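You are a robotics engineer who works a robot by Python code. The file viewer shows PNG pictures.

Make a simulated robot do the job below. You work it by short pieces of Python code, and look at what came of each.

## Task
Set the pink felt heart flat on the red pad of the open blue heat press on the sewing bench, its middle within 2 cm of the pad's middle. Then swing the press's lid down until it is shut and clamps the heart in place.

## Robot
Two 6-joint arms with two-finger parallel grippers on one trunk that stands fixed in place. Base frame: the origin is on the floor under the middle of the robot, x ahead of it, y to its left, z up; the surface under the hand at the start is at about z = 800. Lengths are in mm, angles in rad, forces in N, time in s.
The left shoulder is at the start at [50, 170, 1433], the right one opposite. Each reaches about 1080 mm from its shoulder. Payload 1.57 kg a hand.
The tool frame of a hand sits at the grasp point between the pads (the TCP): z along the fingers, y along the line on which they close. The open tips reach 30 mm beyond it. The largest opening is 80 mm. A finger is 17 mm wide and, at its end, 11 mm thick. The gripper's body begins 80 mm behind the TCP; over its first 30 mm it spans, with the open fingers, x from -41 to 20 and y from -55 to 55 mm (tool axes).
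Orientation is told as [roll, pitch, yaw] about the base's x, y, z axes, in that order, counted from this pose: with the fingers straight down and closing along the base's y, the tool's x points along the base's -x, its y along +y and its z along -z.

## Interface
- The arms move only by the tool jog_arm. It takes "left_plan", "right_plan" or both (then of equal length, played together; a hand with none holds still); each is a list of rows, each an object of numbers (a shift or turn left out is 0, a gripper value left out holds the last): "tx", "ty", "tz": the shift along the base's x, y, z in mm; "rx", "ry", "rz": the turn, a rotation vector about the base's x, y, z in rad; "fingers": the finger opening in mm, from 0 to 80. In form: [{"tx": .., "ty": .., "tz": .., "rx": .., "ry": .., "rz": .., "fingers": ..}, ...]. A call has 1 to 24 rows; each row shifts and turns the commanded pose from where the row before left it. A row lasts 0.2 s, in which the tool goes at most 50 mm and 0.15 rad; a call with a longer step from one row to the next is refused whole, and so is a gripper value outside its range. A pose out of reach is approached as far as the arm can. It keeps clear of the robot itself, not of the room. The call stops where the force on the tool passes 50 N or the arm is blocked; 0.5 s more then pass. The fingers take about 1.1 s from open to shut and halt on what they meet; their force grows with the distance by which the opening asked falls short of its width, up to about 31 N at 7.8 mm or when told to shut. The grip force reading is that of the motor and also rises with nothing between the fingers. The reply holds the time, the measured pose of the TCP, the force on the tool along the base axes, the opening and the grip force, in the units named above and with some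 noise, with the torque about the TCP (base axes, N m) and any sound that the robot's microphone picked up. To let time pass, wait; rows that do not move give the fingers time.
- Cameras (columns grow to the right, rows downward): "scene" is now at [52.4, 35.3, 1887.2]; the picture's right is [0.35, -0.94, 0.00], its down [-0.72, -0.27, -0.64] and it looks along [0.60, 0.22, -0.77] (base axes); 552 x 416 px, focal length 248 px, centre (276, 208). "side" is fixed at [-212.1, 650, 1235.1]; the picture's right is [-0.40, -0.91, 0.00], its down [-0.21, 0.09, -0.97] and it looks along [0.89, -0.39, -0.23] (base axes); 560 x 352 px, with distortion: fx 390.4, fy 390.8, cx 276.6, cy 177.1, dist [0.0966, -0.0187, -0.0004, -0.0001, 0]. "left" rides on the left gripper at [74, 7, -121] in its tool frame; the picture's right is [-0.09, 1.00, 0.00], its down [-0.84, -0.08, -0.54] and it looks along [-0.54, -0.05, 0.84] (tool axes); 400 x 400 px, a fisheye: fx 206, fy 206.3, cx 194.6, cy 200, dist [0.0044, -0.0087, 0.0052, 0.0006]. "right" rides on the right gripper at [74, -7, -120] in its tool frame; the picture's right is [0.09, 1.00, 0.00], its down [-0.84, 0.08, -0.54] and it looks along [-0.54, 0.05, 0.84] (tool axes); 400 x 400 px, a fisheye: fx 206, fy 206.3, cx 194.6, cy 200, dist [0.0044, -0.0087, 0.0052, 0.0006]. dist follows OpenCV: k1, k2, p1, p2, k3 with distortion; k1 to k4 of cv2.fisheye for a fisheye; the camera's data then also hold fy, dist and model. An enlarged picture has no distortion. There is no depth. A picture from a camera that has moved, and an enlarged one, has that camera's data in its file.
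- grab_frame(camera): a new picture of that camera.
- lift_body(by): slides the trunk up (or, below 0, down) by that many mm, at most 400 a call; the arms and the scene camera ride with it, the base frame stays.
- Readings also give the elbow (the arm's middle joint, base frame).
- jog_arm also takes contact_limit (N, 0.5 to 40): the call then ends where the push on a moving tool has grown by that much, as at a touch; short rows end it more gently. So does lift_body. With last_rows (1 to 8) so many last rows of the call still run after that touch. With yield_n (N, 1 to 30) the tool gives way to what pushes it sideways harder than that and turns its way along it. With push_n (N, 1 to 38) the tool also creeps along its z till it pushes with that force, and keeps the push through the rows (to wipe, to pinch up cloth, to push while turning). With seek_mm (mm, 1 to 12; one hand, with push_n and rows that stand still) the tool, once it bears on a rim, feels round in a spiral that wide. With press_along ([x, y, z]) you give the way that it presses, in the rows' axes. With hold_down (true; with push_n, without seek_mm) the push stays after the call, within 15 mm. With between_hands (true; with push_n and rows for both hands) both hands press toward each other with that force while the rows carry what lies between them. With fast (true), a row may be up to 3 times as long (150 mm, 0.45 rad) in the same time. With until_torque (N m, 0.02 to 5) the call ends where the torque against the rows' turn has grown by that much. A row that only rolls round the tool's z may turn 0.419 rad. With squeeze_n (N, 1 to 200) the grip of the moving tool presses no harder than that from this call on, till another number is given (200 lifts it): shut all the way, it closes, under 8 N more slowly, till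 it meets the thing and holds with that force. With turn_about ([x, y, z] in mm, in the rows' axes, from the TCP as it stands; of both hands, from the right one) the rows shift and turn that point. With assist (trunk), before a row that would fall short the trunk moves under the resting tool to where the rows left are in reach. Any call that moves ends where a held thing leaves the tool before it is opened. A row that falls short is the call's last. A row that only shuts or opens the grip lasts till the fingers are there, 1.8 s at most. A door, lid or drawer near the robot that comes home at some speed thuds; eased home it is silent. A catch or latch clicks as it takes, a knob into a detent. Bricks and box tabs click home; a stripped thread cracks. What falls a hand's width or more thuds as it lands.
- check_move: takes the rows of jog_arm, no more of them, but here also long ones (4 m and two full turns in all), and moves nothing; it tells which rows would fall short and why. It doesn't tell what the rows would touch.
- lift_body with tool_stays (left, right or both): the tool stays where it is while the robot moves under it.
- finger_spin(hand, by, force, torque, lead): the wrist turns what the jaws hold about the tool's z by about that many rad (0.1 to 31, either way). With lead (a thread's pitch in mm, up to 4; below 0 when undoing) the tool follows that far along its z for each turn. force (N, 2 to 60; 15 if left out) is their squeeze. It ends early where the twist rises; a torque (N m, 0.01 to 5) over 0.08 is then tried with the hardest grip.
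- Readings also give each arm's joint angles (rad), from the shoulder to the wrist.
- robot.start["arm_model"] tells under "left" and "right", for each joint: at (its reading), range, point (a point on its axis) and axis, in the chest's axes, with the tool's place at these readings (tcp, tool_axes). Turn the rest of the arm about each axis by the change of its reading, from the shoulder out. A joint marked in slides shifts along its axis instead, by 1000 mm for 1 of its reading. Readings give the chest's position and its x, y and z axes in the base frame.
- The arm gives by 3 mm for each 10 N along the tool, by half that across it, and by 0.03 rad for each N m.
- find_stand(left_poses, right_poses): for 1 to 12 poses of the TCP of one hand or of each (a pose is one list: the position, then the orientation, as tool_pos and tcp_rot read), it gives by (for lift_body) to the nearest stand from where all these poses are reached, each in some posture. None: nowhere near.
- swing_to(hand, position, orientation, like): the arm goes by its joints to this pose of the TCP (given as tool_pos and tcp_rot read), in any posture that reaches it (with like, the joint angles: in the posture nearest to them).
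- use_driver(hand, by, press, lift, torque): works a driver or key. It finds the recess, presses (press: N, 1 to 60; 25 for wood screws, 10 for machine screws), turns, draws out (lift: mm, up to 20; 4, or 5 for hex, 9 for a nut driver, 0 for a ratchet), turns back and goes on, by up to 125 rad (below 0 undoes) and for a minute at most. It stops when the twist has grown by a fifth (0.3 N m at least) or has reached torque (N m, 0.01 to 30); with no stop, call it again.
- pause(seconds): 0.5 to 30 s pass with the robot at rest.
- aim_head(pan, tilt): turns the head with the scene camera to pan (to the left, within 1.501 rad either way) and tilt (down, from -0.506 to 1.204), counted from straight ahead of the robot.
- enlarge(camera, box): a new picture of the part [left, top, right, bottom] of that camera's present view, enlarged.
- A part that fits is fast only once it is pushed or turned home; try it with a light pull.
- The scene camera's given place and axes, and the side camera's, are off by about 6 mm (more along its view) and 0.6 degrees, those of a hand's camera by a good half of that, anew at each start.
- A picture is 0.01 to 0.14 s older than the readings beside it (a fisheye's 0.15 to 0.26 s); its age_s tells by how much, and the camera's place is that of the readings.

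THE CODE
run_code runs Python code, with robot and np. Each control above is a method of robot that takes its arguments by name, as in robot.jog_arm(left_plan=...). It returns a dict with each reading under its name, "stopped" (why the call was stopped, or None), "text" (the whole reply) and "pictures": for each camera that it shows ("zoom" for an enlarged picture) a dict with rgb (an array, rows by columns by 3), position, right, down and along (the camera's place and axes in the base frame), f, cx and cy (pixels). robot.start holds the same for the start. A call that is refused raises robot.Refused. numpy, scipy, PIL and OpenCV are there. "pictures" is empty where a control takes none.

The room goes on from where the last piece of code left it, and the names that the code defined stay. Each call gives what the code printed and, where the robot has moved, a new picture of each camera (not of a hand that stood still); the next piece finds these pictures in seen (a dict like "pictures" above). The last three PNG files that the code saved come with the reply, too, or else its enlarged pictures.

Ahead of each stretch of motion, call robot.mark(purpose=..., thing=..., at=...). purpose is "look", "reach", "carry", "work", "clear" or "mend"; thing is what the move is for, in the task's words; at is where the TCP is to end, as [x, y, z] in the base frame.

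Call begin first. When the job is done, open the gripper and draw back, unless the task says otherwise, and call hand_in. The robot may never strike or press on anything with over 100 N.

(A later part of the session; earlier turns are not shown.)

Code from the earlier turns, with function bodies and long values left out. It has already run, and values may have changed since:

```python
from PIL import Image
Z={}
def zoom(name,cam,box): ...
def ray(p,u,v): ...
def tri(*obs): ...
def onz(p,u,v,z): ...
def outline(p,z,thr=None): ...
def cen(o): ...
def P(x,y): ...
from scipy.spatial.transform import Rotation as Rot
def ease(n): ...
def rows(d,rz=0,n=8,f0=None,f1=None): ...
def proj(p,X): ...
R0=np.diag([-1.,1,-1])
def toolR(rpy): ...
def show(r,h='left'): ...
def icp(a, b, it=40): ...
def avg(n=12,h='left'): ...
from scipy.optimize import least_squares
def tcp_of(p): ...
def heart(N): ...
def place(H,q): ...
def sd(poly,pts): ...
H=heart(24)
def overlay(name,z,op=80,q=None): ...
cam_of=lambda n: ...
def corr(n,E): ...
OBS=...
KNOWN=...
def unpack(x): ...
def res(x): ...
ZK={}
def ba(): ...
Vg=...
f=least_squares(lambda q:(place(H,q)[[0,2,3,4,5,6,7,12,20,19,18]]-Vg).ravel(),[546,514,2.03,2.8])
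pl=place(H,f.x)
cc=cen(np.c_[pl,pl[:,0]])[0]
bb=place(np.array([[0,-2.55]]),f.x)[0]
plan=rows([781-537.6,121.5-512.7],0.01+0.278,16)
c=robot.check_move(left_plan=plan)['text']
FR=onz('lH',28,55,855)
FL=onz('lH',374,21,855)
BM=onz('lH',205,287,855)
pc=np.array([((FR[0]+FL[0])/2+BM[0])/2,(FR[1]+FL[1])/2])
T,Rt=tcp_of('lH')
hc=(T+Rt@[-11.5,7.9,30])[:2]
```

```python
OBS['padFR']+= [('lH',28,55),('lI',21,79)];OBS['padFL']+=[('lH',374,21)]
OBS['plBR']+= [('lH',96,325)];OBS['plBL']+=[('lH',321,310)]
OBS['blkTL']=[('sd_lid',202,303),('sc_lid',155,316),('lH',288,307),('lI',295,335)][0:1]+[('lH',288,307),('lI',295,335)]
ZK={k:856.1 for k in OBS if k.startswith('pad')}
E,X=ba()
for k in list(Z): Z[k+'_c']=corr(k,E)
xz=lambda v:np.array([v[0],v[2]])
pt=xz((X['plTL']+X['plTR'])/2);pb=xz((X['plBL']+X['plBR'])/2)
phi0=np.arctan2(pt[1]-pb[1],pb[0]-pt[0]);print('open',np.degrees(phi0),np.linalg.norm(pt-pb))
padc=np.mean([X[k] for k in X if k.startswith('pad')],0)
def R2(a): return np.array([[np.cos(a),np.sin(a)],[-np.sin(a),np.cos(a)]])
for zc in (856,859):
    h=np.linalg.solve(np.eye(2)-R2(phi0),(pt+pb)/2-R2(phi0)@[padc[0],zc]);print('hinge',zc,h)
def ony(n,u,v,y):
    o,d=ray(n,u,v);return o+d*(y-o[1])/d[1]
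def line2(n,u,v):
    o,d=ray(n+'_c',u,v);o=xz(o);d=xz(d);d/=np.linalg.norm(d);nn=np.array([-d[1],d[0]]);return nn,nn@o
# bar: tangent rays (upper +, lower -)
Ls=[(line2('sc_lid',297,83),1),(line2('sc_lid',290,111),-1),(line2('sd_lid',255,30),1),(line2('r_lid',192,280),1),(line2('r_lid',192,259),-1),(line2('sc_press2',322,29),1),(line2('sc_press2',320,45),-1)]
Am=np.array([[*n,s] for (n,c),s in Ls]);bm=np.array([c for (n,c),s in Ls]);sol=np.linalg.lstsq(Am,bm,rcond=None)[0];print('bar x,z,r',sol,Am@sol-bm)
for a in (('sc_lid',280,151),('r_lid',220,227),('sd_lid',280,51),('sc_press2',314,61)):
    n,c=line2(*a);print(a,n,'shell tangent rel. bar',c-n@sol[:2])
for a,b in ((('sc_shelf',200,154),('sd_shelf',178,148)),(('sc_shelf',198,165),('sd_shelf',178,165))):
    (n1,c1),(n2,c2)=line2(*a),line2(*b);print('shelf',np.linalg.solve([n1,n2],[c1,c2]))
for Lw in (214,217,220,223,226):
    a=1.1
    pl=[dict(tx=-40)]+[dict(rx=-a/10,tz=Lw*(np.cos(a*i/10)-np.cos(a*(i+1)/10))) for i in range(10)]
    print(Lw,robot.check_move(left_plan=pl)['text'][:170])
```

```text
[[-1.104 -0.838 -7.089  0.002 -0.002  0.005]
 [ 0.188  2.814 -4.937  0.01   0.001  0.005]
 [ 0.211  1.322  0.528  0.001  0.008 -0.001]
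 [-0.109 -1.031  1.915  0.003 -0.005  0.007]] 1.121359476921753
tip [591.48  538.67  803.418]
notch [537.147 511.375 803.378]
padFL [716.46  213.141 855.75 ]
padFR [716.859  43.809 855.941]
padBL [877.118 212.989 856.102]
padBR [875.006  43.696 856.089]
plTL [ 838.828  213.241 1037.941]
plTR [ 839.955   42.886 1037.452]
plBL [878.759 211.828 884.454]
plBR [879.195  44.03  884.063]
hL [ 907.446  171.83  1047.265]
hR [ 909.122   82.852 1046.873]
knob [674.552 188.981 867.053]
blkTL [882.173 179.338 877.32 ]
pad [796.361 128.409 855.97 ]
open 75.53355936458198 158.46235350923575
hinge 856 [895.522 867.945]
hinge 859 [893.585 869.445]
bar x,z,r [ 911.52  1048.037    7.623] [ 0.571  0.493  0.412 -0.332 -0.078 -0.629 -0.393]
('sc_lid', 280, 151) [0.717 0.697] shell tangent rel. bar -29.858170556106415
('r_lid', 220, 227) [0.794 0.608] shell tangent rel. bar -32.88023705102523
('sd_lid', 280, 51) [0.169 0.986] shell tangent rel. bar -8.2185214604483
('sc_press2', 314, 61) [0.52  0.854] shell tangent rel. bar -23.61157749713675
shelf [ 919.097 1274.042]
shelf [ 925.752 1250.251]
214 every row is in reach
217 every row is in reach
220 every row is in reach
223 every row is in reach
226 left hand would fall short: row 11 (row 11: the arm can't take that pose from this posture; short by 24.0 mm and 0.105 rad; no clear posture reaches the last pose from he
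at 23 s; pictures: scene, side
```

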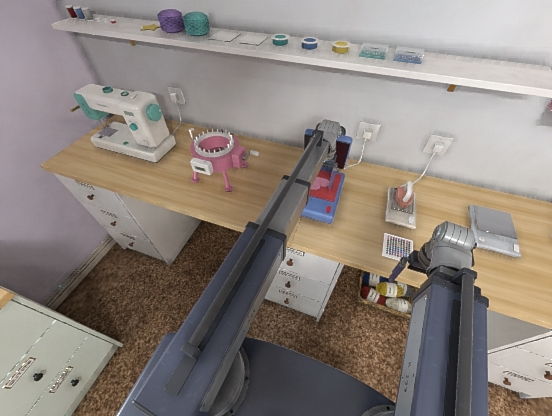

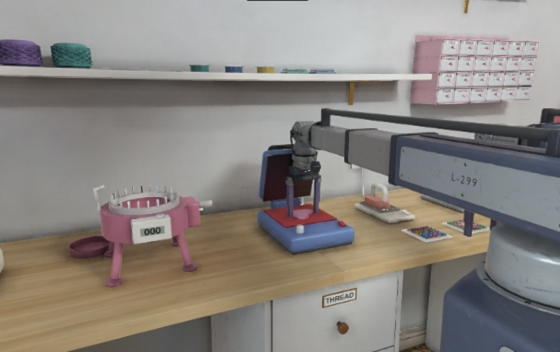

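```python
LW=219.5
def Rtool(yaw,psi): return (Rot.from_euler('x',-psi)*Rot.from_euler('z',yaw)).as_matrix()@R0
def boxpts(lo,hi,n=(5,7,5)):
    g=np.meshgrid(*[np.linspace(a,b,k) for a,b,k in zip(lo,hi,n)]);return np.stack([a.ravel() for a in g],1)
def handpts(op):
    P=[boxpts([-8.5,op/2,-5],[8.5,op/2+11,30],(4,3,9)),boxpts([-8.5,-op/2-11,-5],[8.5,-op/2,30],(4,3,9)),
       boxpts([-10,op/2,-80],[10,op/2+15,-5],(3,3,14)),boxpts([-10,-op/2-15,-80],[10,-op/2,-5],(3,3,14)),
       boxpts([-41,-55,-110],[20,55,-80]),boxpts([-42,-42,-260],[42,42,-110],(5,5,10)),boxpts([55,-12,-145],[95,26,-105])]
    return np.vstack(P)
hinge=np.array([894.,869.3]);bar0=np.array([911.5,1048.]);YC=127.5
def lid_dist(Pw,phi):
    q=(Pw[:,[0,2]]-hinge)@R2(phi)+hinge   # into the shut lid's frame
    Q=np.c_[q[:,0],Pw[:,1],q[:,1]]
    lo=np.array([711,YC-89,859]);hi=np.array([882,YC+89,897])
    ds=np.linalg.norm(np.maximum(0,np.maximum(lo-Q,Q-hi)),axis=1).min()
    b=(bar0-hinge)@R2(phi0)+hinge
    def seg(a,c):
        a=np.array(a);c=np.array(c);t=np.clip((Q-a)@(c-a)/((c-a)@(c-a)),0,1);return np.linalg.norm(Q-a-t[:,None]*(c-a),axis=1).min()-7.7
    return round(ds,1),round(seg([b[0],YC-44,b[1]],[b[0],YC+44,b[1]]),1),round(min(seg([b[0],YC+s*44,b[1]],[b[0],YC+s*44,890]) for s in(-1,1)),1)
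def to_rows(poses,ops=None):
    out=[]
    for i in range(1,len(poses)):
        d=poses[i][0]-poses[i-1][0];w=Rot.from_matrix(poses[i][1]@poses[i-1][1].T).as_rotvec()
        row=dict(zip(('tx','ty','tz','rx','ry','rz'),map(float,np.r_[d,w])))
        if ops is not None: row['fingers']=float(ops[i])
        out.append(row)
    return out
sm=lambda t:(lambda u:3*u**2-2*u**3)(np.clip(t,0,1))
def trap(t,a=.2):
    t=np.clip(t,0,1);v=1/(1-a)
    return np.where(t<a,v*t*t/(2*a),np.where(t>1-a,1-v*(1-t)**2/(2*a),v*(t-a/2)))
ZW=886.3+61+LW;LG=LW+15
def pose(x,y,yaw,psi,zw=None):
    R=Rtool(yaw,psi);zw=ZW if zw is None else zw
    g=np.array([x,y,zw+LG*R[2,2]]);return g-15*R[:,2],R
N=24;poses=[];ops=[]
for i in range(N+1):
    psi=np.radians(71)*float(trap(i/17,.2));yaw=0.005+(np.pi/2-0.002)*float(trap(i/22,.2))
    x=782-14*sm(i/7)+(911.5-768)*sm((i-13)/11)
    poses.append(pose(x,121.3+sm(i/24),yaw,psi));ops.append(28)
    print(i,poses[-1][0],round(np.degrees(psi)),lid_dist(handpts(80 if i<4 else 28)@poses[-1][1].T+poses[-1][0],phi0))
planA=to_rows(poses,ops)
print(max(np.linalg.norm([q['rx'],q['ry'],q['rz']]) for q in planA),max(np.linalg.norm([q['tx'],q['ty'],q['tz']]) for q in planA))
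print(robot.check_move(left_plan=planA)['text'])
```

```text
0 [782.  121.3 947.3] 0 (np.float64(15.1), np.float64(80.2), np.float64(41.1))
1 [781.224 121.506 947.32 ] 1 (np.float64(15.3), np.float64(80.5), np.float64(41.6))
2 [779.224 122.123 947.615] 3 (np.float64(15.7), np.float64(81.5), np.float64(42.5))
3 [776.49  123.148 948.894] 7 (np.float64(15.9), np.float64(81.2), np.float64(41.8))
4 [773.51  124.495 952.102] 12 (np.float64(15.7), np.float64(80.7), np.float64(42.5))
5 [770.776 125.855 957.148] 17 (np.float64(14.2), np.float64(79.5), np.float64(46.8))
6 [768.776 127.184 963.933] 22 (np.float64(15.0), np.float64(78.0), np.float64(52.9))
7 [768.    128.471 972.401] 28 (np.float64(17.6), np.float64(76.2), np.float64(48.9))
8 [768.    129.705 982.482] 33 (np.float64(20.3), np.float64(74.5), np.float64(45.6))
9 [768.    130.874 994.092] 38 (np.float64(23.2), np.float64(73.8), np.float64(43.6))
10 [ 768.     131.969 1007.135] 43 (np.float64(27.2), np.float64(74.1), np.float64(45.8))
11 [ 768.     132.981 1021.503] 49 (np.float64(32.0), np.float64(76.4), np.float64(51.0))
12 [ 768.     133.9   1037.076] 54 (np.float64(37.4), np.float64(80.5), np.float64(58.0))
13 [ 768.     134.719 1053.725] 59 (np.float64(43.3), np.float64(85.7), np.float64(65.6))
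14 [ 771.342  135.416 1070.889] 64 (np.float64(44.9), np.float64(88.6), np.float64(71.4))
15 [ 780.506  135.884 1084.322] 68 (np.float64(44.6), np.float64(86.2), np.float64(71.1))
16 [ 794.199  136.157 1092.563] 70 (np.float64(42.6), np.float64(79.6), np.float64(64.7))
17 [ 811.125  136.277 1095.338] 71 (np.float64(38.6), np.float64(70.5), np.float64(54.8))
18 [ 829.993  136.327 1095.338] 71 (np.float64(31.8), np.float64(57.0), np.float64(45.4))
19 [ 849.507  136.371 1095.338] 71 (np.float64(26.2), np.float64(40.5), np.float64(40.1))
20 [ 868.375  136.409 1095.338] 71 (np.float64(25.8), np.float64(27.6), np.float64(35.7))
21 [ 885.301  136.44  1095.338] 71 (np.float64(24.3), np.float64(22.0), np.float64(32.6))
22 [ 898.994  136.463 1095.338] 71 (np.float64(24.2), np.float64(21.8), np.float64(32.6))
23 [ 908.158  136.478 1095.338] 71 (np.float64(25.5), np.float64(23.7), np.float64(33.9))
24 [ 911.5    136.483 1095.338] 71 (np.float64(26.7), np.float64(24.9), np.float64(34.5))
0.1274439634273644 19.514324870728263
left hand would fall short: row 24 (row 24: joint 2, 3 at its end (1 is at the shoulder); short by 5.0 mm and 0.0 rad; no clear posture reaches the last pose from here; with assist the robot looks for a place from which the rows are in reach)
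at 23 s; pictures: scene, side
```

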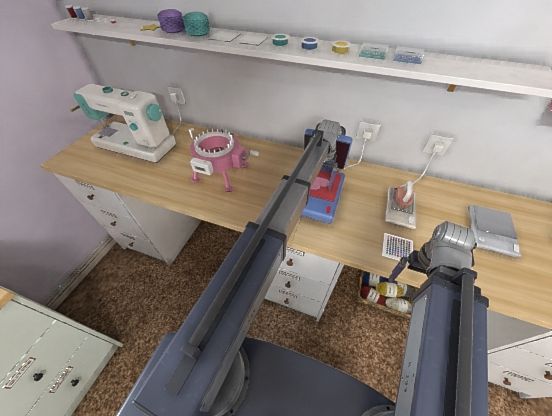

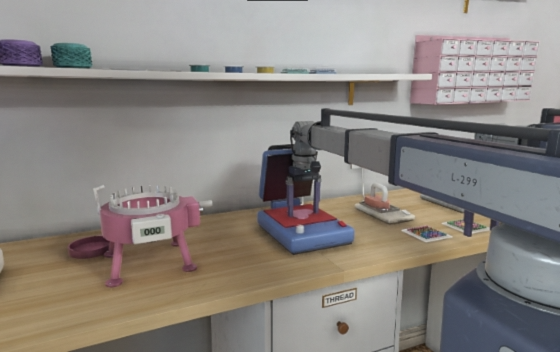

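```python
TH=np.radians(6)
def pose(x,y,yaw,psi,th,zw=None):
    R=Rot.from_euler('y',-th).as_matrix()@Rtool(yaw,psi);zw=ZW if zw is None else zw
    g=np.array([x,y,zw+LG*R[2,2]]);return g-15*R[:,2],R
poses=[];ops=[];cl=[]
for i in range(N+1):
    psi=np.radians(70)*float(trap(i/16,.2));yaw=0.005+(np.pi/2-0.002)*float(trap(i/21,.2))
    x=782-8*sm(i/6)+(907.5-774)*sm((i-11)/13)
    poses.append(pose(x,121.3+sm(i/24),yaw,psi,TH*sm((i-8)/16)));ops.append(float(80-52*min(1,i/10)))
    cl.append(lid_dist(handpts(ops[max(0,i-3)])@poses[-1][1].T+poses[-1][0],phi0))
print(np.min(cl,0),poses[-1])
planA=to_rows(poses,ops)
c=robot.check_move(left_plan=planA)['text'];print(c)
if 'every row' in c and np.min(cl)>10:
    robot.mark(purpose='clear',thing='pink felt heart',at=[782,121,947])
    r=robot.jog_arm(left_plan=[dict(fingers=80)]);show(r)
    r=robot.lift_body(by=61);show(r)
    zoom('lJ','left',[95,75,295,275]);print(tcp_of('lJ')[0])
    o=[onz('lJ',*p,856) for p in ((200,200),)]
    robot.mark(purpose='reach',thing="heat press lid's handle",at=[911,135,1055])
    r=robot.jog_arm(left_plan=planA);show(r);print(r['left_joint angles'])
    zoom('lK','left',[110,90,290,270]);print(tcp_of('lK'))
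    zoom('sdK','side',[240,120,370,265]);
```

```text
[10.1 19.7 31.2] (array([ 906.964,  136.395, 1092.138]), array([[-0.095, -0.995,  0.036],
       [-0.342, -0.001, -0.94 ],
       [ 0.935, -0.102, -0.34 ]]))
every row is in reach
23.6 stopped: None | tool_pos=[781.2, 120.8, 886.7] tcp_rot=[-0.001, 0.002, 0.005] contact_force=[-0.2, -1.0, -0.9] wrist_torque=[-0.01, 0.0, -0.02] gripper_width=80.2 grip_force=0.1
24.9 stopped: None | tool_pos=[781.8, 121.9, 947.0] tcp_rot=[-0.001, 0.002, 0.005] contact_force=[-0.2, -0.5, 0.7] wrist_torque=[0.0, 0.02, 0.0] gripper_width=80.2 grip_force=0.1
lJ (400, 400, 3) {'position': array([ 708.2,  127.3, 1067.2]), 'right': array([0.086, 0.996, 0.   ]), 'down': array([ 0.839, -0.073,  0.54 ]), 'along': array([ 0.538, -0.047, -0.842]), 'f': 326.1, 'cx': 198.9, 'cy': 257.0, 'age_s': 0.195}
[781.904 121.04  945.975]
30.3 stopped: None | tool_pos=[907.6, 136.6, 1090.8] tcp_rot=[-0.274, 1.211, 1.305] contact_force=[0.7, 0.2, -0.2] wrist_torque=[0.02, 0.04, 0.01] gripper_width=29.0 grip_force=0.0
[0.197, 0.0, 0.223, 0.234, 1.216, -1.724, 1.401]
lK (400, 400, 3) {'position': array([ 890.9,  224.8, 1200.4]), 'right': array([-0.983,  0.037, -0.182]), 'down': array([ 0.14 ,  0.793, -0.593]), 'along': array([ 0.123, -0.608, -0.784]), 'f': 382.9, 'cx': 185.8, 'cy': 249.9, 'age_s': 0.22}
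(array([ 907.781,  135.993, 1090.887]), array([[-0.093, -0.995,  0.025],
       [-0.339,  0.008, -0.941],
       [ 0.936, -0.096, -0.338]]))
sdK (350, 560, 3) {'position': array([-212.1,  650. , 1235.1]), 'right': array([-0.404, -0.915,  0.   ]), 'down': array([-0.213,  0.094, -0.972]), 'along': array([ 0.889, -0.393, -0.233]), 'f': 947.0, 'cx': 211.6, 'cy': 137.8, 'age_s': 0.109}
at 30 s; pictures: scene, right, left, side, lJ.png, lK.png, sdK.png
```

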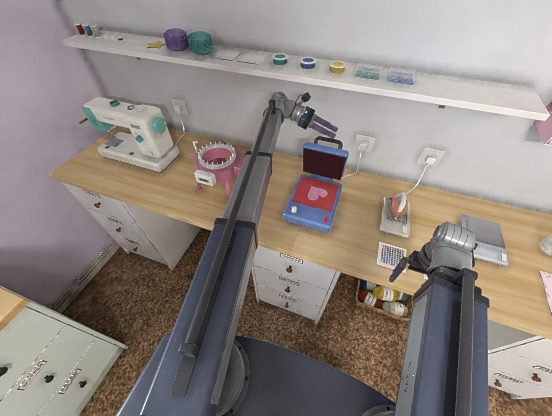

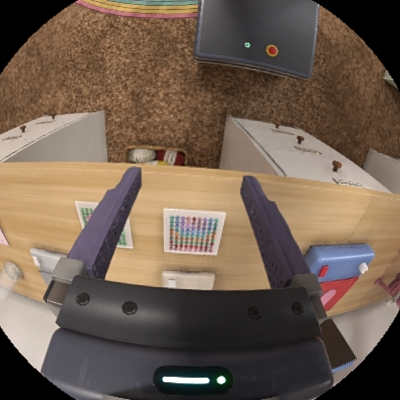

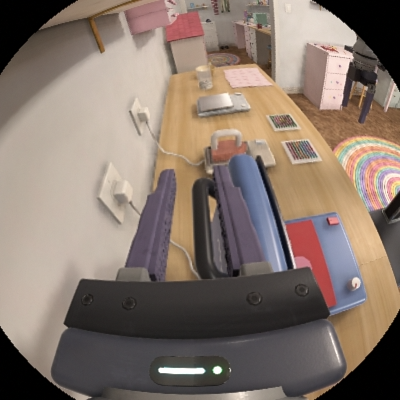

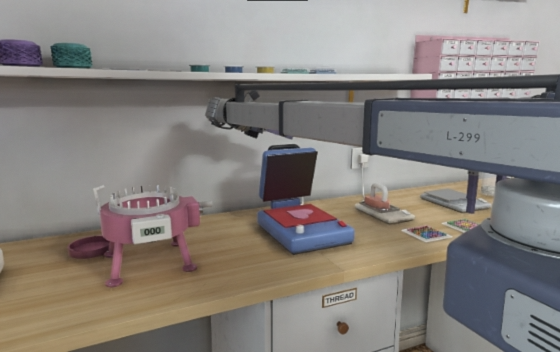

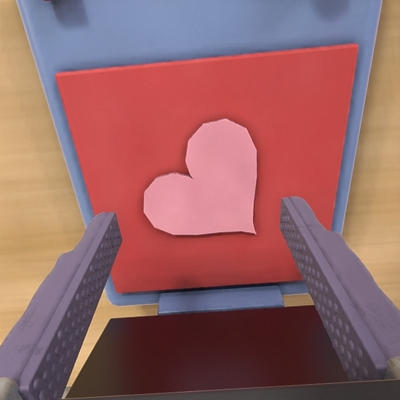

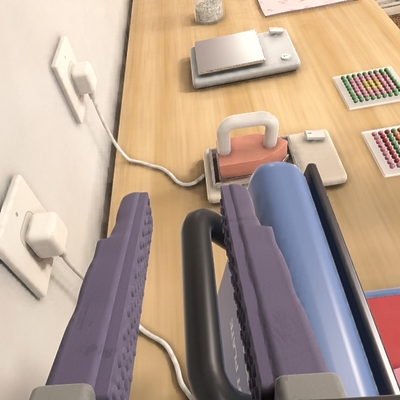

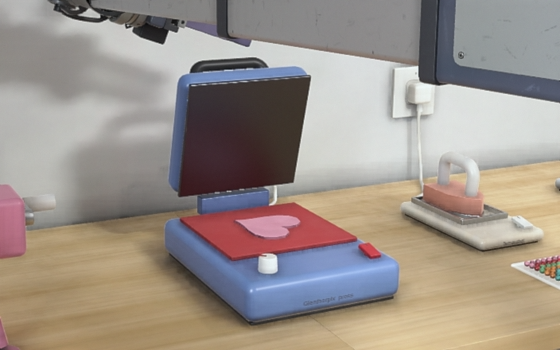

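```python
Vj=np.array([onz('lJ',*p,859)[:2] for p in [(193,179),(186,160),(188,138),(203,123),(226,119),(247,128),(257,150),(256,235),(143,213),(156,230)]])
f=least_squares(lambda q:(place(H,q)[[0,2,3,4,5,6,7,12,19,18]]-Vj).ravel(),[790,128,2.3,2.8]);pl=place(H,f.x)
FR=onz('lJ',55,74,856);FL=onz('lJ',358,45,856);BR=onz('lJ',116,292,856)
print('pad',(FL+BR)/2,FR,FL,BR,'heart',cen(np.c_[pl,pl[:,0]])[0],place(np.array([[0,-2.55]]),f.x),np.abs(f.fun).max())
for uv in ((182,240),(211,240),(183,300),(216,300),(184,350),(220,350)): print(uv,onz('lK',*uv,1048))
print('far end',onz('lK',200,209,1053))
for uv in ((250,180),(313,163),(395,375)): print(uv,onz('lK',*uv,1038))
Tk,Rk=tcp_of('lK')
for uv in ((148,193),(221,187)):
    o,d=ray('lK',*uv);o=Rk.T@(o-Tk);d=Rk.T@d;print(o+d*(30-o[2])/d[2])
print(Rk.T@(np.array([911.5,127,1048])-Tk))
```

```text
pad [792.933 128.952 856.   ] [713.584  45.137 856.   ] [714.396 213.518 856.   ] [871.47   44.386 856.   ] heart [789.525 125.876] [[796.203 132.132]] 1.7874624503505174
(182, 240) [ 916.527   99.964 1048.   ]
(211, 240) [ 901.557  102.714 1048.   ]
(183, 300) [ 917.17  135.53 1048.  ]
(216, 300) [ 901.975  137.682 1048.   ]
(184, 350) [ 917.537  159.774 1048.   ]
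(220, 350) [ 902.328  161.491 1048.   ]
far end [ 905.386   84.869 1053.   ]
(250, 180) [ 875.431   53.334 1038.   ]
(313, 163) [ 837.151   47.557 1038.   ]
(395, 375) [ 835.409  175.31  1038.   ]
[  7.309 -15.783  30.   ]
[ 7.24 15.47 30.  ]
[-37.44    0.348  23.058]
at 30 s; pictures: none, as the robot has not moved
```

```python
YAW=0.005+(np.pi/2-0.002)
last=poses[-1]
ps=[last]
for i in range(1,5):
    s=sm(i/4);ps.append(pose(907.5+(909.2-907.5)*s,122.3,YAW,np.radians(70+(59.9-70)*s),TH))
pl_=to_rows(ps);c=robot.check_move(left_plan=pl_)['text'];print(c)
if 'every row' in c:
    r=robot.jog_arm(left_plan=pl_,contact_limit=6);show(r)
    if r['stopped'] is None:
        last=ps[-1]
        r=robot.jog_arm(left_plan=[dict(fingers=0)],squeeze_n=8);show(r)
    zoom('lL','left',[110,90,290,270]);print(tcp_of('lL')[0])
    zoom('scL','scene',[290,110,365,185]);
```

```text
every row is in reach
32.2 stopped: None | tool_pos=[907.5, 136.7, 1055.1] tcp_rot=[-0.196, 1.038, 1.4] contact_force=[-0.4, 0.2, -0.2] wrist_torque=[0.0, 0.05, -0.01] gripper_width=29.0 grip_force=0.0
34.0 stopped: None | tool_pos=[907.1, 136.5, 1055.1] tcp_rot=[-0.195, 1.039, 1.402] contact_force=[-1.0, 0.3, -0.3] wrist_torque=[0.08, -0.05, -0.03] gripper_width=16.1 grip_force=6.3
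lL (400, 400, 3) {'position': array([ 888.8,  202.9, 1178.2]), 'right': array([-0.983,  0.048, -0.175]), 'down': array([ 0.123,  0.888, -0.444]), 'along': array([ 0.134, -0.458, -0.879]), 'f': 382.9, 'cx': 185.8, 'cy': 249.9, 'age_s': 0.198}
[ 907.34   135.076 1054.811]
scL (416, 552, 3) {'position': array([  50.8,   34.9, 1627. ]), 'right': array([ 0.345, -0.939,  0.001]), 'down': array([-0.72 , -0.266, -0.641]), 'along': array([ 0.602,  0.221, -0.768]), 'f': 1375.1, 'cx': -9.7, 'cy': 543.6, 'age_s': 0.103}
at 34 s; pictures: scene, left, side, lL.png, scL.png
```

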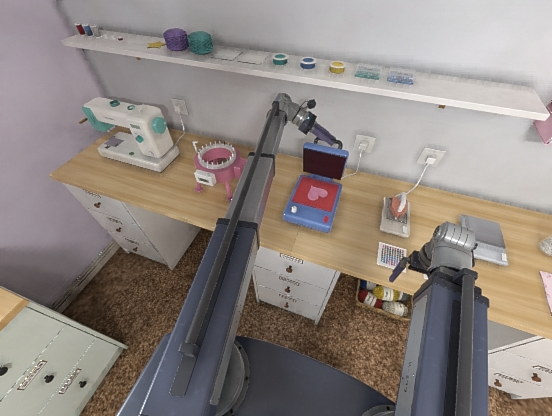

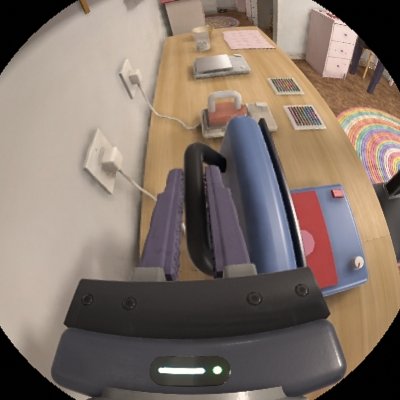

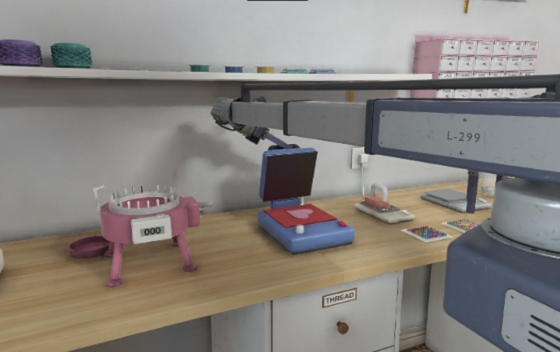

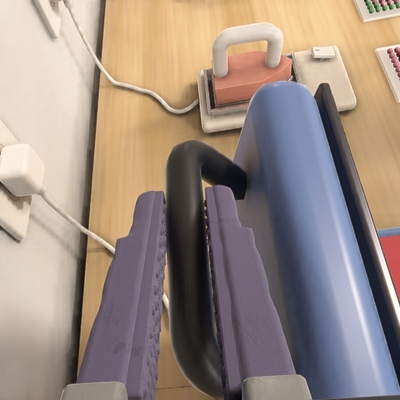

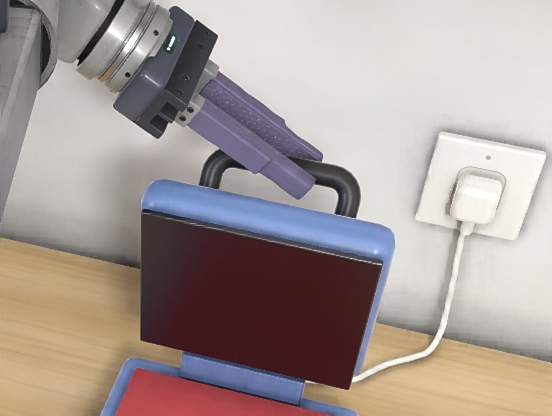

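```python
rel=np.array([17.5,179.]);g0=np.array([909.2,ZW-LG*np.cos(TH)*np.cos(np.radians(59.9))])
def arc(a):  # a: how far the lid has swung, degrees
    g=g0-rel+R2(-np.radians(a))@rel
    psi=np.arccos(min(1,(ZW-g[1])/(LG*np.cos(TH))))
    return pose(g[0],122.3+4*a/75,YAW,psi,TH),g,np.degrees(psi)
for a in (0,20,40,60,70,73,73.5,74,75.5): print(a,arc(a)[1:])
ps=[last]+[arc(40*float(trap(i/11,.25)))[0] for i in range(1,12)]
rest=[arc(a)[0] for a in np.linspace(44,73.5,10)]
c=robot.check_move(left_plan=to_rows(ps+rest))['text'];print(c)
if 'every row' in c:
    robot.mark(purpose='work',thing="heat press lid",at=[721,127,945])
    r=robot.jog_arm(left_plan=to_rows(ps));show(r);last=ps[-1];print(last[0])
    zoom('lM','left',[110,90,290,270]);print(tcp_of('lM')[0])
    zoom('scM','scene',[270,120,370,235]);
    zoom('sdM','side',[240,120,370,265]);
```

```text
0 (array([ 909.2 , 1049.84]), np.float64(59.9))
20 (array([ 846.923, 1045.03 ]), np.float64(58.524493054380706))
40 (array([ 790.047, 1019.211]), np.float64(50.73963637930299))
60 (array([745.431, 975.495]), np.float64(34.88602509132813))
70 (array([729.48 , 948.506]), np.float64(20.606766243267977))
73 (array([725.638, 939.91 ]), np.float64(13.37469238564637))
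73.5 (array([725.042, 938.458]), np.float64(11.73374924400153))
74 (array([724.458, 937.001]), np.float64(9.81936408935611))
75.5 (array([722.783, 932.601]), np.float64(0.0))
every row is in reach
36.6 stopped: None | tool_pos=[787.6, 135.3, 1028.4] tcp_rot=[-0.161, 0.885, 1.446] contact_force=[1.4, -2.9, 1.4] wrist_torque=[-0.07, -0.02, -0.02] gripper_width=16.1 grip_force=6.5
[ 789.055  136.048 1028.651]
lM (400, 400, 3) {'position': array([ 768.1,  183.3, 1161.3]), 'right': array([-0.983,  0.056, -0.173]), 'down': array([ 0.106,  0.948, -0.301]), 'along': array([ 0.147, -0.314, -0.938]), 'f': 382.9, 'cx': 185.8, 'cy': 249.9, 'age_s': 0.196}
[ 788.495  135.659 1029.079]
scM (416, 552, 3) {'position': array([  50.9,   34.4, 1627. ]), 'right': array([ 0.345, -0.939,  0.001]), 'down': array([-0.72 , -0.265, -0.641]), 'along': array([ 0.602,  0.221, -0.768]), 'f': 896.8, 'cx': 116.8, 'cy': 318.3, 'age_s': 0.134}
sdM (350, 560, 3) {'position': array([-212.1,  650. , 1235.1]), 'right': array([-0.404, -0.915,  0.   ]), 'down': array([-0.213,  0.094, -0.972]), 'along': array([ 0.889, -0.393, -0.233]), 'f': 947.0, 'cx': 211.6, 'cy': 137.8, 'age_s': 0.12}
at 37 s; pictures: scene, left, side, lM.png, scM.png, sdM.png
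```

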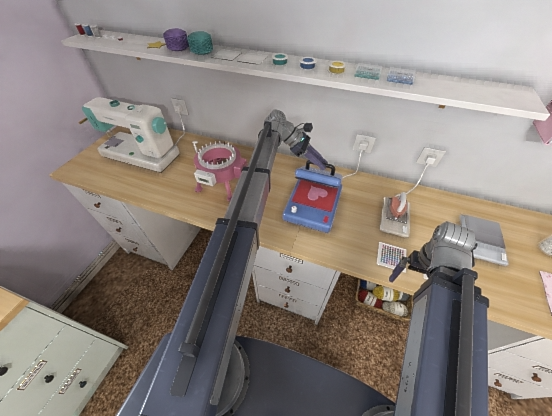

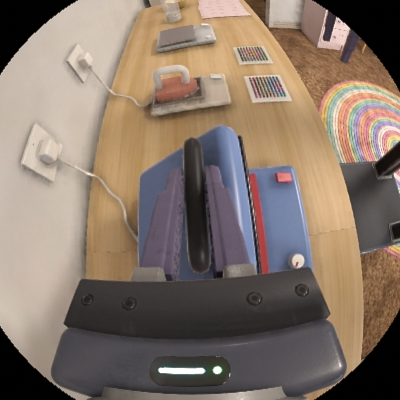

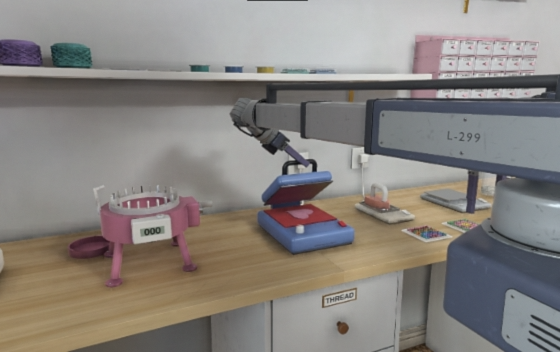

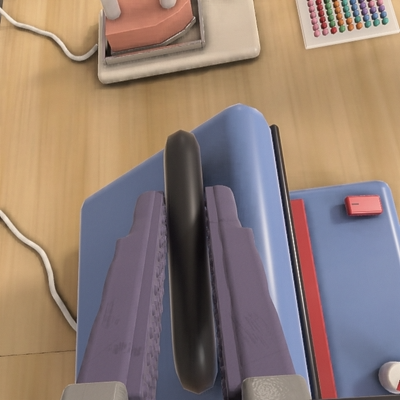

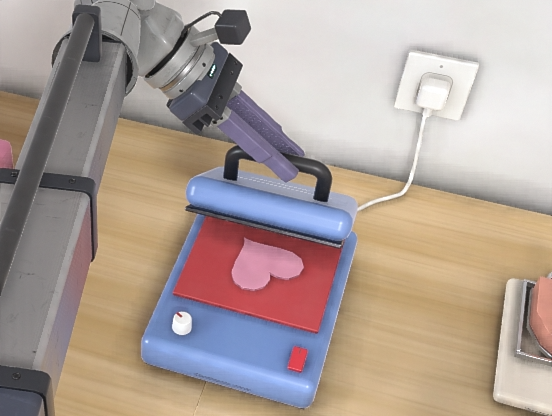

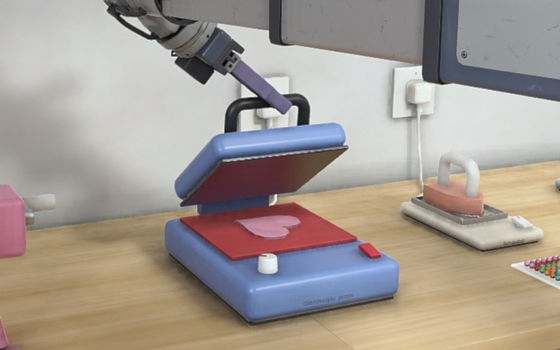

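```python
for k in ('sdM','sdK'): Z[k+'_c']=corr(k,E)
a0=[xz(ony('sdK_c',189,84,213)),xz(ony('sdK_c',180,197,213))];a1=[xz(ony('sdM_c',221,161,213)),xz(ony('sdM_c',181,207,213))]
ang=lambda a:np.degrees(np.arctan2(a[0][1]-a[1][1],a[1][0]-a[0][0]));print(a0,a1,ang(a0),ang(a1))
print('pred',hinge+R2(-np.radians(40))@(a0[0]-hinge),hinge+R2(-np.radians(40))@(a0[1]-hinge))
aa=np.linspace(40,73,400);pp=np.array([arc(a)[2] for a in aa]);ss=np.r_[0,np.cumsum(np.hypot(np.diff(aa),np.diff(pp)*.6))]
ps=[last]+[arc(np.interp(float(trap(i/15,.25))*ss[-1],ss,aa))[0] for i in range(1,16)]
r=robot.jog_arm(left_plan=to_rows(ps),contact_limit=12);show(r);print(ps[-1][0])
if r['stopped'] is None: last=ps[-1]
zoom('lN','left',[110,90,290,270]);print(tcp_of('lN')[0])
zoom('scN','scene',[270,140,360,235]);
zoom('sdN','side',[250,170,365,260]);
```

```text
[array([ 840.699, 1038.458]), array([875.081, 885.181])] [array([746.833, 962.886]), array([872.069, 872.529])] 77.35726379007026 35.81044846201314
pred [744.437 964.621] [869.299 869.305]
41.6 stopped: None | tool_pos=[723.1, 129.9, 953.6] tcp_rot=[-0.103, 0.234, 1.551] contact_force=[2.1, -1.6, -0.1] wrist_torque=[-0.01, -0.07, 0.04] gripper_width=16.2 grip_force=5.6
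[724.113 129.663 954.423]
lN (400, 400, 3) {'position': array([ 704.,   87., 1088.]), 'right': array([-0.989,  0.085, -0.121]), 'down': array([0.04 , 0.941, 0.337]), 'along': array([ 0.142,  0.328, -0.934]), 'f': 382.9, 'cx': 185.8, 'cy': 249.9, 'age_s': 0.206}
[723.939 130.591 954.333]
scN (416, 552, 3) {'position': array([  50.9,   34.4, 1627. ]), 'right': array([ 0.345, -0.939,  0.001]), 'down': array([-0.72 , -0.265, -0.641]), 'along': array([ 0.602,  0.221, -0.768]), 'f': 1085.6, 'cx': 105.2, 'cy': 297.8, 'age_s': 0.11}
sdN (350, 560, 3) {'position': array([-212.1,  650. , 1235.1]), 'right': array([-0.404, -0.915,  0.   ]), 'down': array([-0.213,  0.094, -0.972]), 'along': array([ 0.889, -0.393, -0.233]), 'f': 1526.1, 'cx': 159.9, 'cy': 27.7, 'age_s': 0.129}
at 42 s; pictures: scene, left, side, lN.png, scN.png, sdN.png
```

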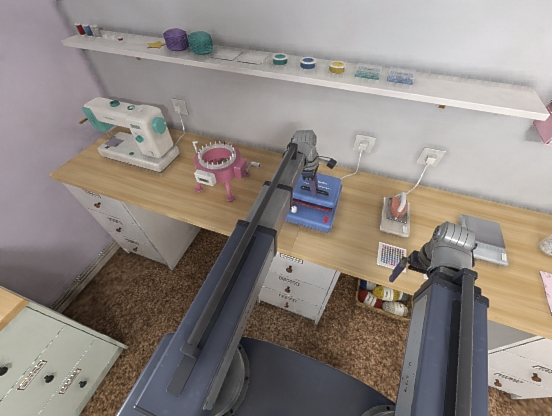

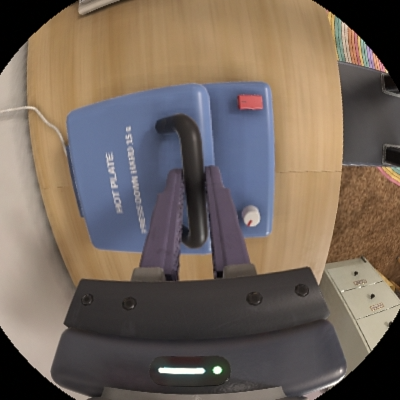

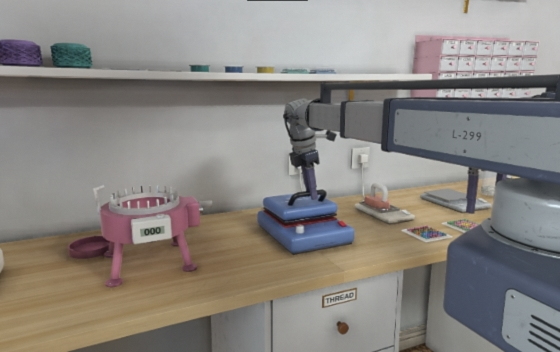

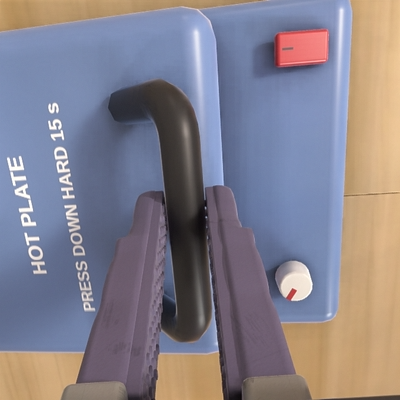

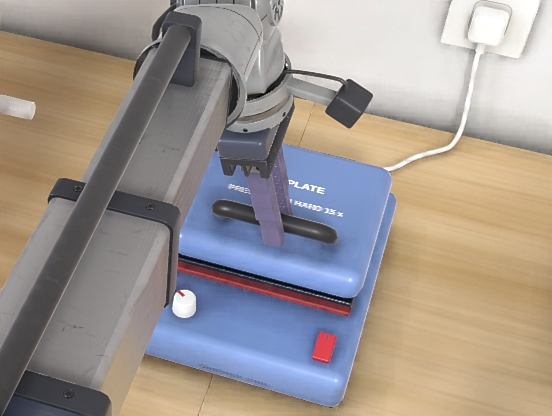

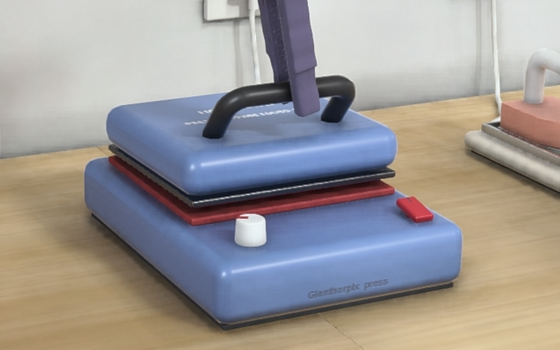

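```python
ps=[last]+[arc(a)[0] for a in (73.5,74.1,74.4)]
ps[-1]=(ps[-1][0]+[-0.7,0,0],ps[-1][1])
r=robot.jog_arm(left_plan=to_rows(ps),contact_limit=10);show(r)
if r['stopped'] is None:
    r=robot.lift_body(by=-9,contact_limit=8);show(r)
zoom('sdO','side',[250,170,365,260]);
zoom('sdO2','side',[258,200,342,234]);
zoom('scO','scene',[270,140,360,235]);
```

```text
42.6 stopped: None | tool_pos=[721.0, 128.4, 951.6] tcp_rot=[-0.106, 0.143, 1.564] contact_force=[4.2, 0.1, 0.1] wrist_torque=[-0.07, -0.03, -0.08] gripper_width=16.2 grip_force=5.7
43.5 stopped: the force on the tool changed by as much as was asked; the commanded pose is now the measured one | tool_pos=[723.2, 128.4, 949.5] tcp_rot=[-0.106, 0.141, 1.564] contact_force=[2.6, 0.7, 0.1] wrist_torque=[-0.01, 0.01, -0.04] gripper_width=16.2 grip_force=6.8
   > stopped: the force on the tool changed by as much as was asked; the commanded pose is now the measured one
sdO (350, 560, 3) {'position': array([-212.1,  650. , 1235.1]), 'right': array([-0.404, -0.915,  0.   ]), 'down': array([-0.213,  0.094, -0.972]), 'along': array([ 0.889, -0.393, -0.233]), 'f': 1526.1, 'cx': 159.9, 'cy': 27.7, 'age_s': 0.13}
sdO2 (350, 560, 3) {'position': array([-212.1,  650. , 1235.1]), 'right': array([-0.404, -0.915,  0.   ]), 'down': array([-0.213,  0.094, -0.972]), 'along': array([ 0.889, -0.393, -0.233]), 'f': 2607.1, 'cx': 124.2, 'cy': -90.6, 'age_s': 0.13}
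scO (416, 552, 3) {'position': array([  51.5,   34.8, 1626.2]), 'right': array([ 0.345, -0.939,  0.001]), 'down': array([-0.721, -0.266, -0.64 ]), 'along': array([ 0.601,  0.221, -0.768]), 'f': 1085.6, 'cx': 105.2, 'cy': 297.8, 'age_s': 0.111}
at 44 s; pictures: scene, left, side, sdO.png, sdO2.png, scO.png
```

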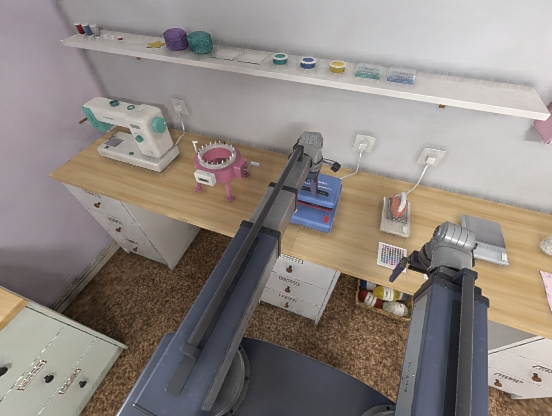

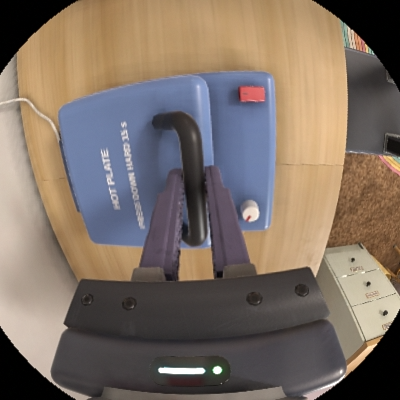

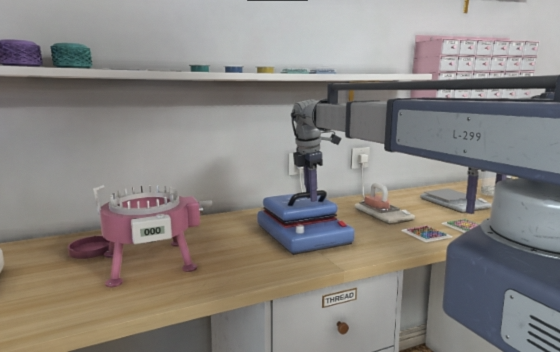

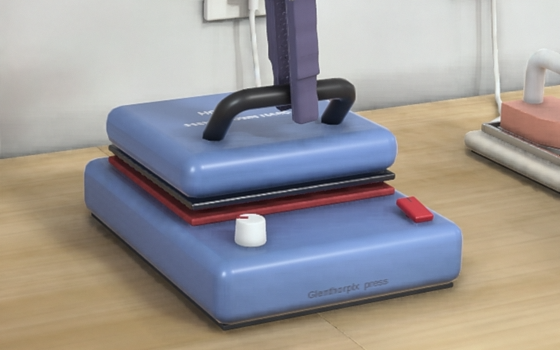

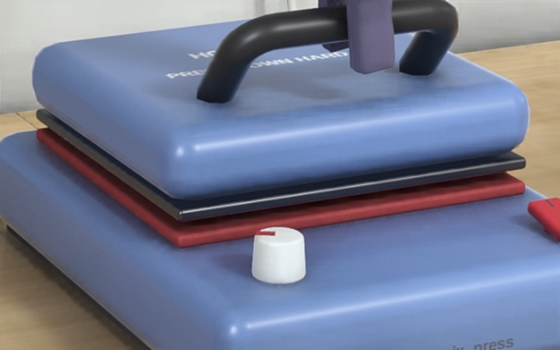

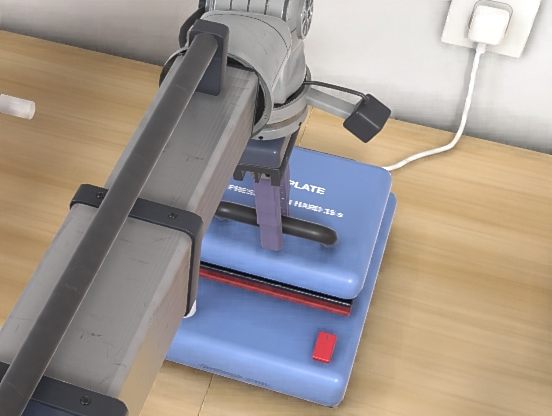

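```python
def bright(name,g=0.6):
    im=np.asarray(Z[name]['rgb']).astype(float)/255
    Image.fromarray((im**g*255).astype('uint8')).resize((im.shape[1]*3//2,im.shape[0]*3//2),Image.BICUBIC).save(name+'.png')
zoom('g1','side',[259,206,291,226]);bright('g1')
zoom('g2','side',[312,208,344,228]);bright('g2')
zoom('g3','right',[310,250,380,350]);bright('g3')
```

```text
g1 (350, 560, 3) {'position': array([-212.1,  650. , 1235.1]), 'right': array([-0.404, -0.915,  0.   ]), 'down': array([-0.213,  0.094, -0.972]), 'along': array([ 0.889, -0.393, -0.233]), 'f': 6298.4, 'cx': 306.0, 'cy': -451.3, 'age_s': 0.13}
g2 (350, 560, 3) {'position': array([-212.1,  650. , 1235.1]), 'right': array([-0.404, -0.915,  0.   ]), 'down': array([-0.213,  0.094, -0.972]), 'along': array([ 0.889, -0.393, -0.233]), 'f': 6298.4, 'cx': -547.4, 'cy': -482.5, 'age_s': 0.13}
g3 (400, 400, 3) {'position': array([ 387.1, -229.4, 1071.5]), 'right': array([-0.093,  0.996, -0.001]), 'down': array([0.838, 0.079, 0.54 ]), 'along': array([ 0.538,  0.049, -0.841]), 'f': 214.2, 'cx': -59.7, 'cy': -59.7, 'age_s': 0.225}
at 44 s; pictures: g1.png, g2.png, g3.png
```

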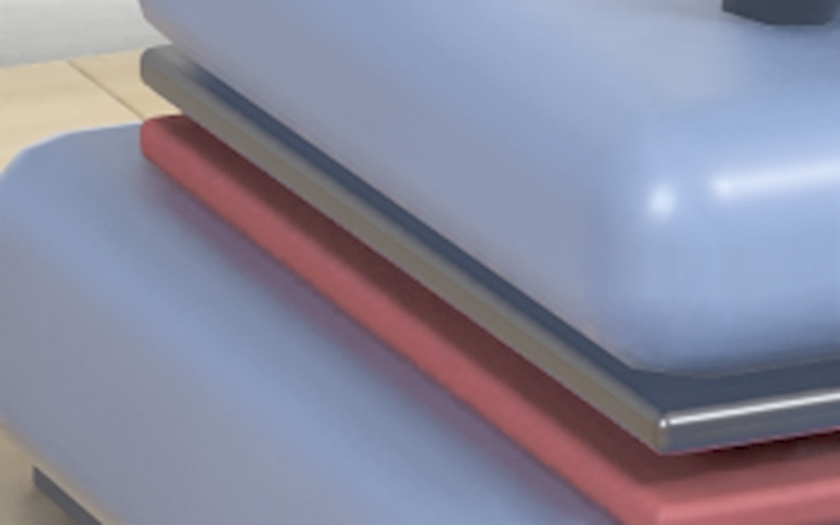

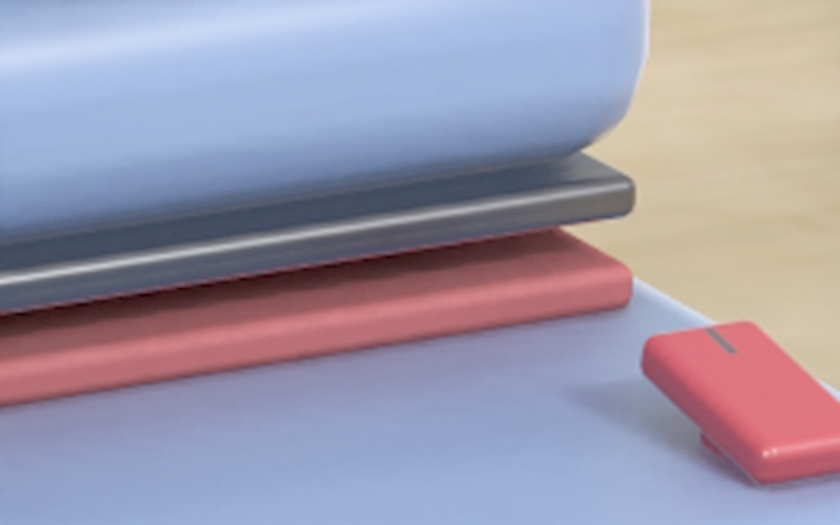

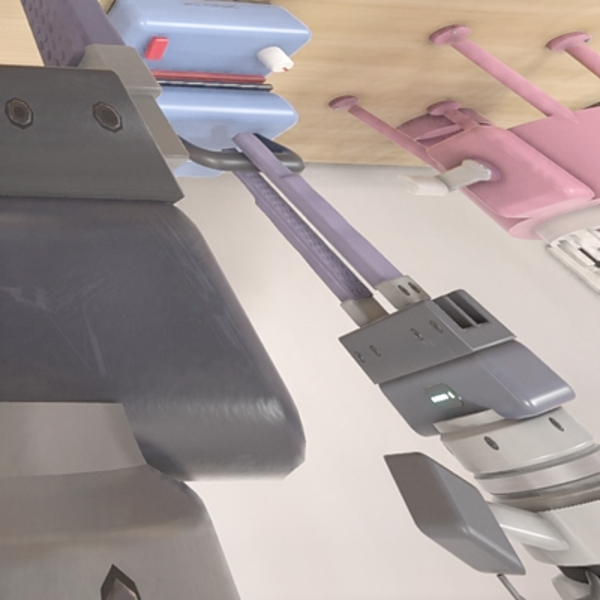

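```python
robot.mark(purpose='work',thing="heat press lid",at=[722,128,945])
r=robot.jog_arm(left_plan=[dict(fingers=0)],squeeze_n=28);show(r)
r=robot.lift_body(by=-8,contact_limit=28);show(r)
zoom('g1b','side',[259,206,291,226]);bright('g1b')
zoom('g2b','side',[312,208,344,228]);bright('g2b')
zoom('sdP','side',[250,170,365,260]);
```

```text
44.2 stopped: None | tool_pos=[723.3, 128.4, 949.5] tcp_rot=[-0.106, 0.141, 1.564] contact_force=[2.3, -1.4, -0.1] wrist_torque=[-0.01, -0.03, 0.0] gripper_width=15.3 grip_force=30.0
45.4 stopped: the force on the tool changed by as much as was asked; the commanded pose is now the measured one | tool_pos=[722.3, 129.9, 944.6] tcp_rot=[-0.111, 0.146, 1.56] contact_force=[-1.3, 0.0, -0.1] wrist_torque=[-0.04, 0.09, -0.01] gripper_width=15.3 grip_force=30.4
   > stopped: the force on the tool changed by as much as was asked; the commanded pose is now the measured one
g1b (350, 560, 3) {'position': array([-212.1,  650. , 1235.1]), 'right': array([-0.404, -0.915,  0.   ]), 'down': array([-0.213,  0.094, -0.972]), 'along': array([ 0.889, -0.393, -0.233]), 'f': 6298.4, 'cx': 306.0, 'cy': -451.3, 'age_s': 0.121}
g2b (350, 560, 3) {'position': array([-212.1,  650. , 1235.1]), 'right': array([-0.404, -0.915,  0.   ]), 'down': array([-0.213,  0.094, -0.972]), 'along': array([ 0.889, -0.393, -0.233]), 'f': 6298.4, 'cx': -547.4, 'cy': -482.5, 'age_s': 0.121}
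sdP (350, 560, 3) {'position': array([-212.1,  650. , 1235.1]), 'right': array([-0.404, -0.915,  0.   ]), 'down': array([-0.213,  0.094, -0.972]), 'along': array([ 0.889, -0.393, -0.233]), 'f': 1526.1, 'cx': 159.9, 'cy': 27.7, 'age_s': 0.121}
at 45 s; pictures: scene, right, left, side, g1b.png, g2b.png, sdP.png
```

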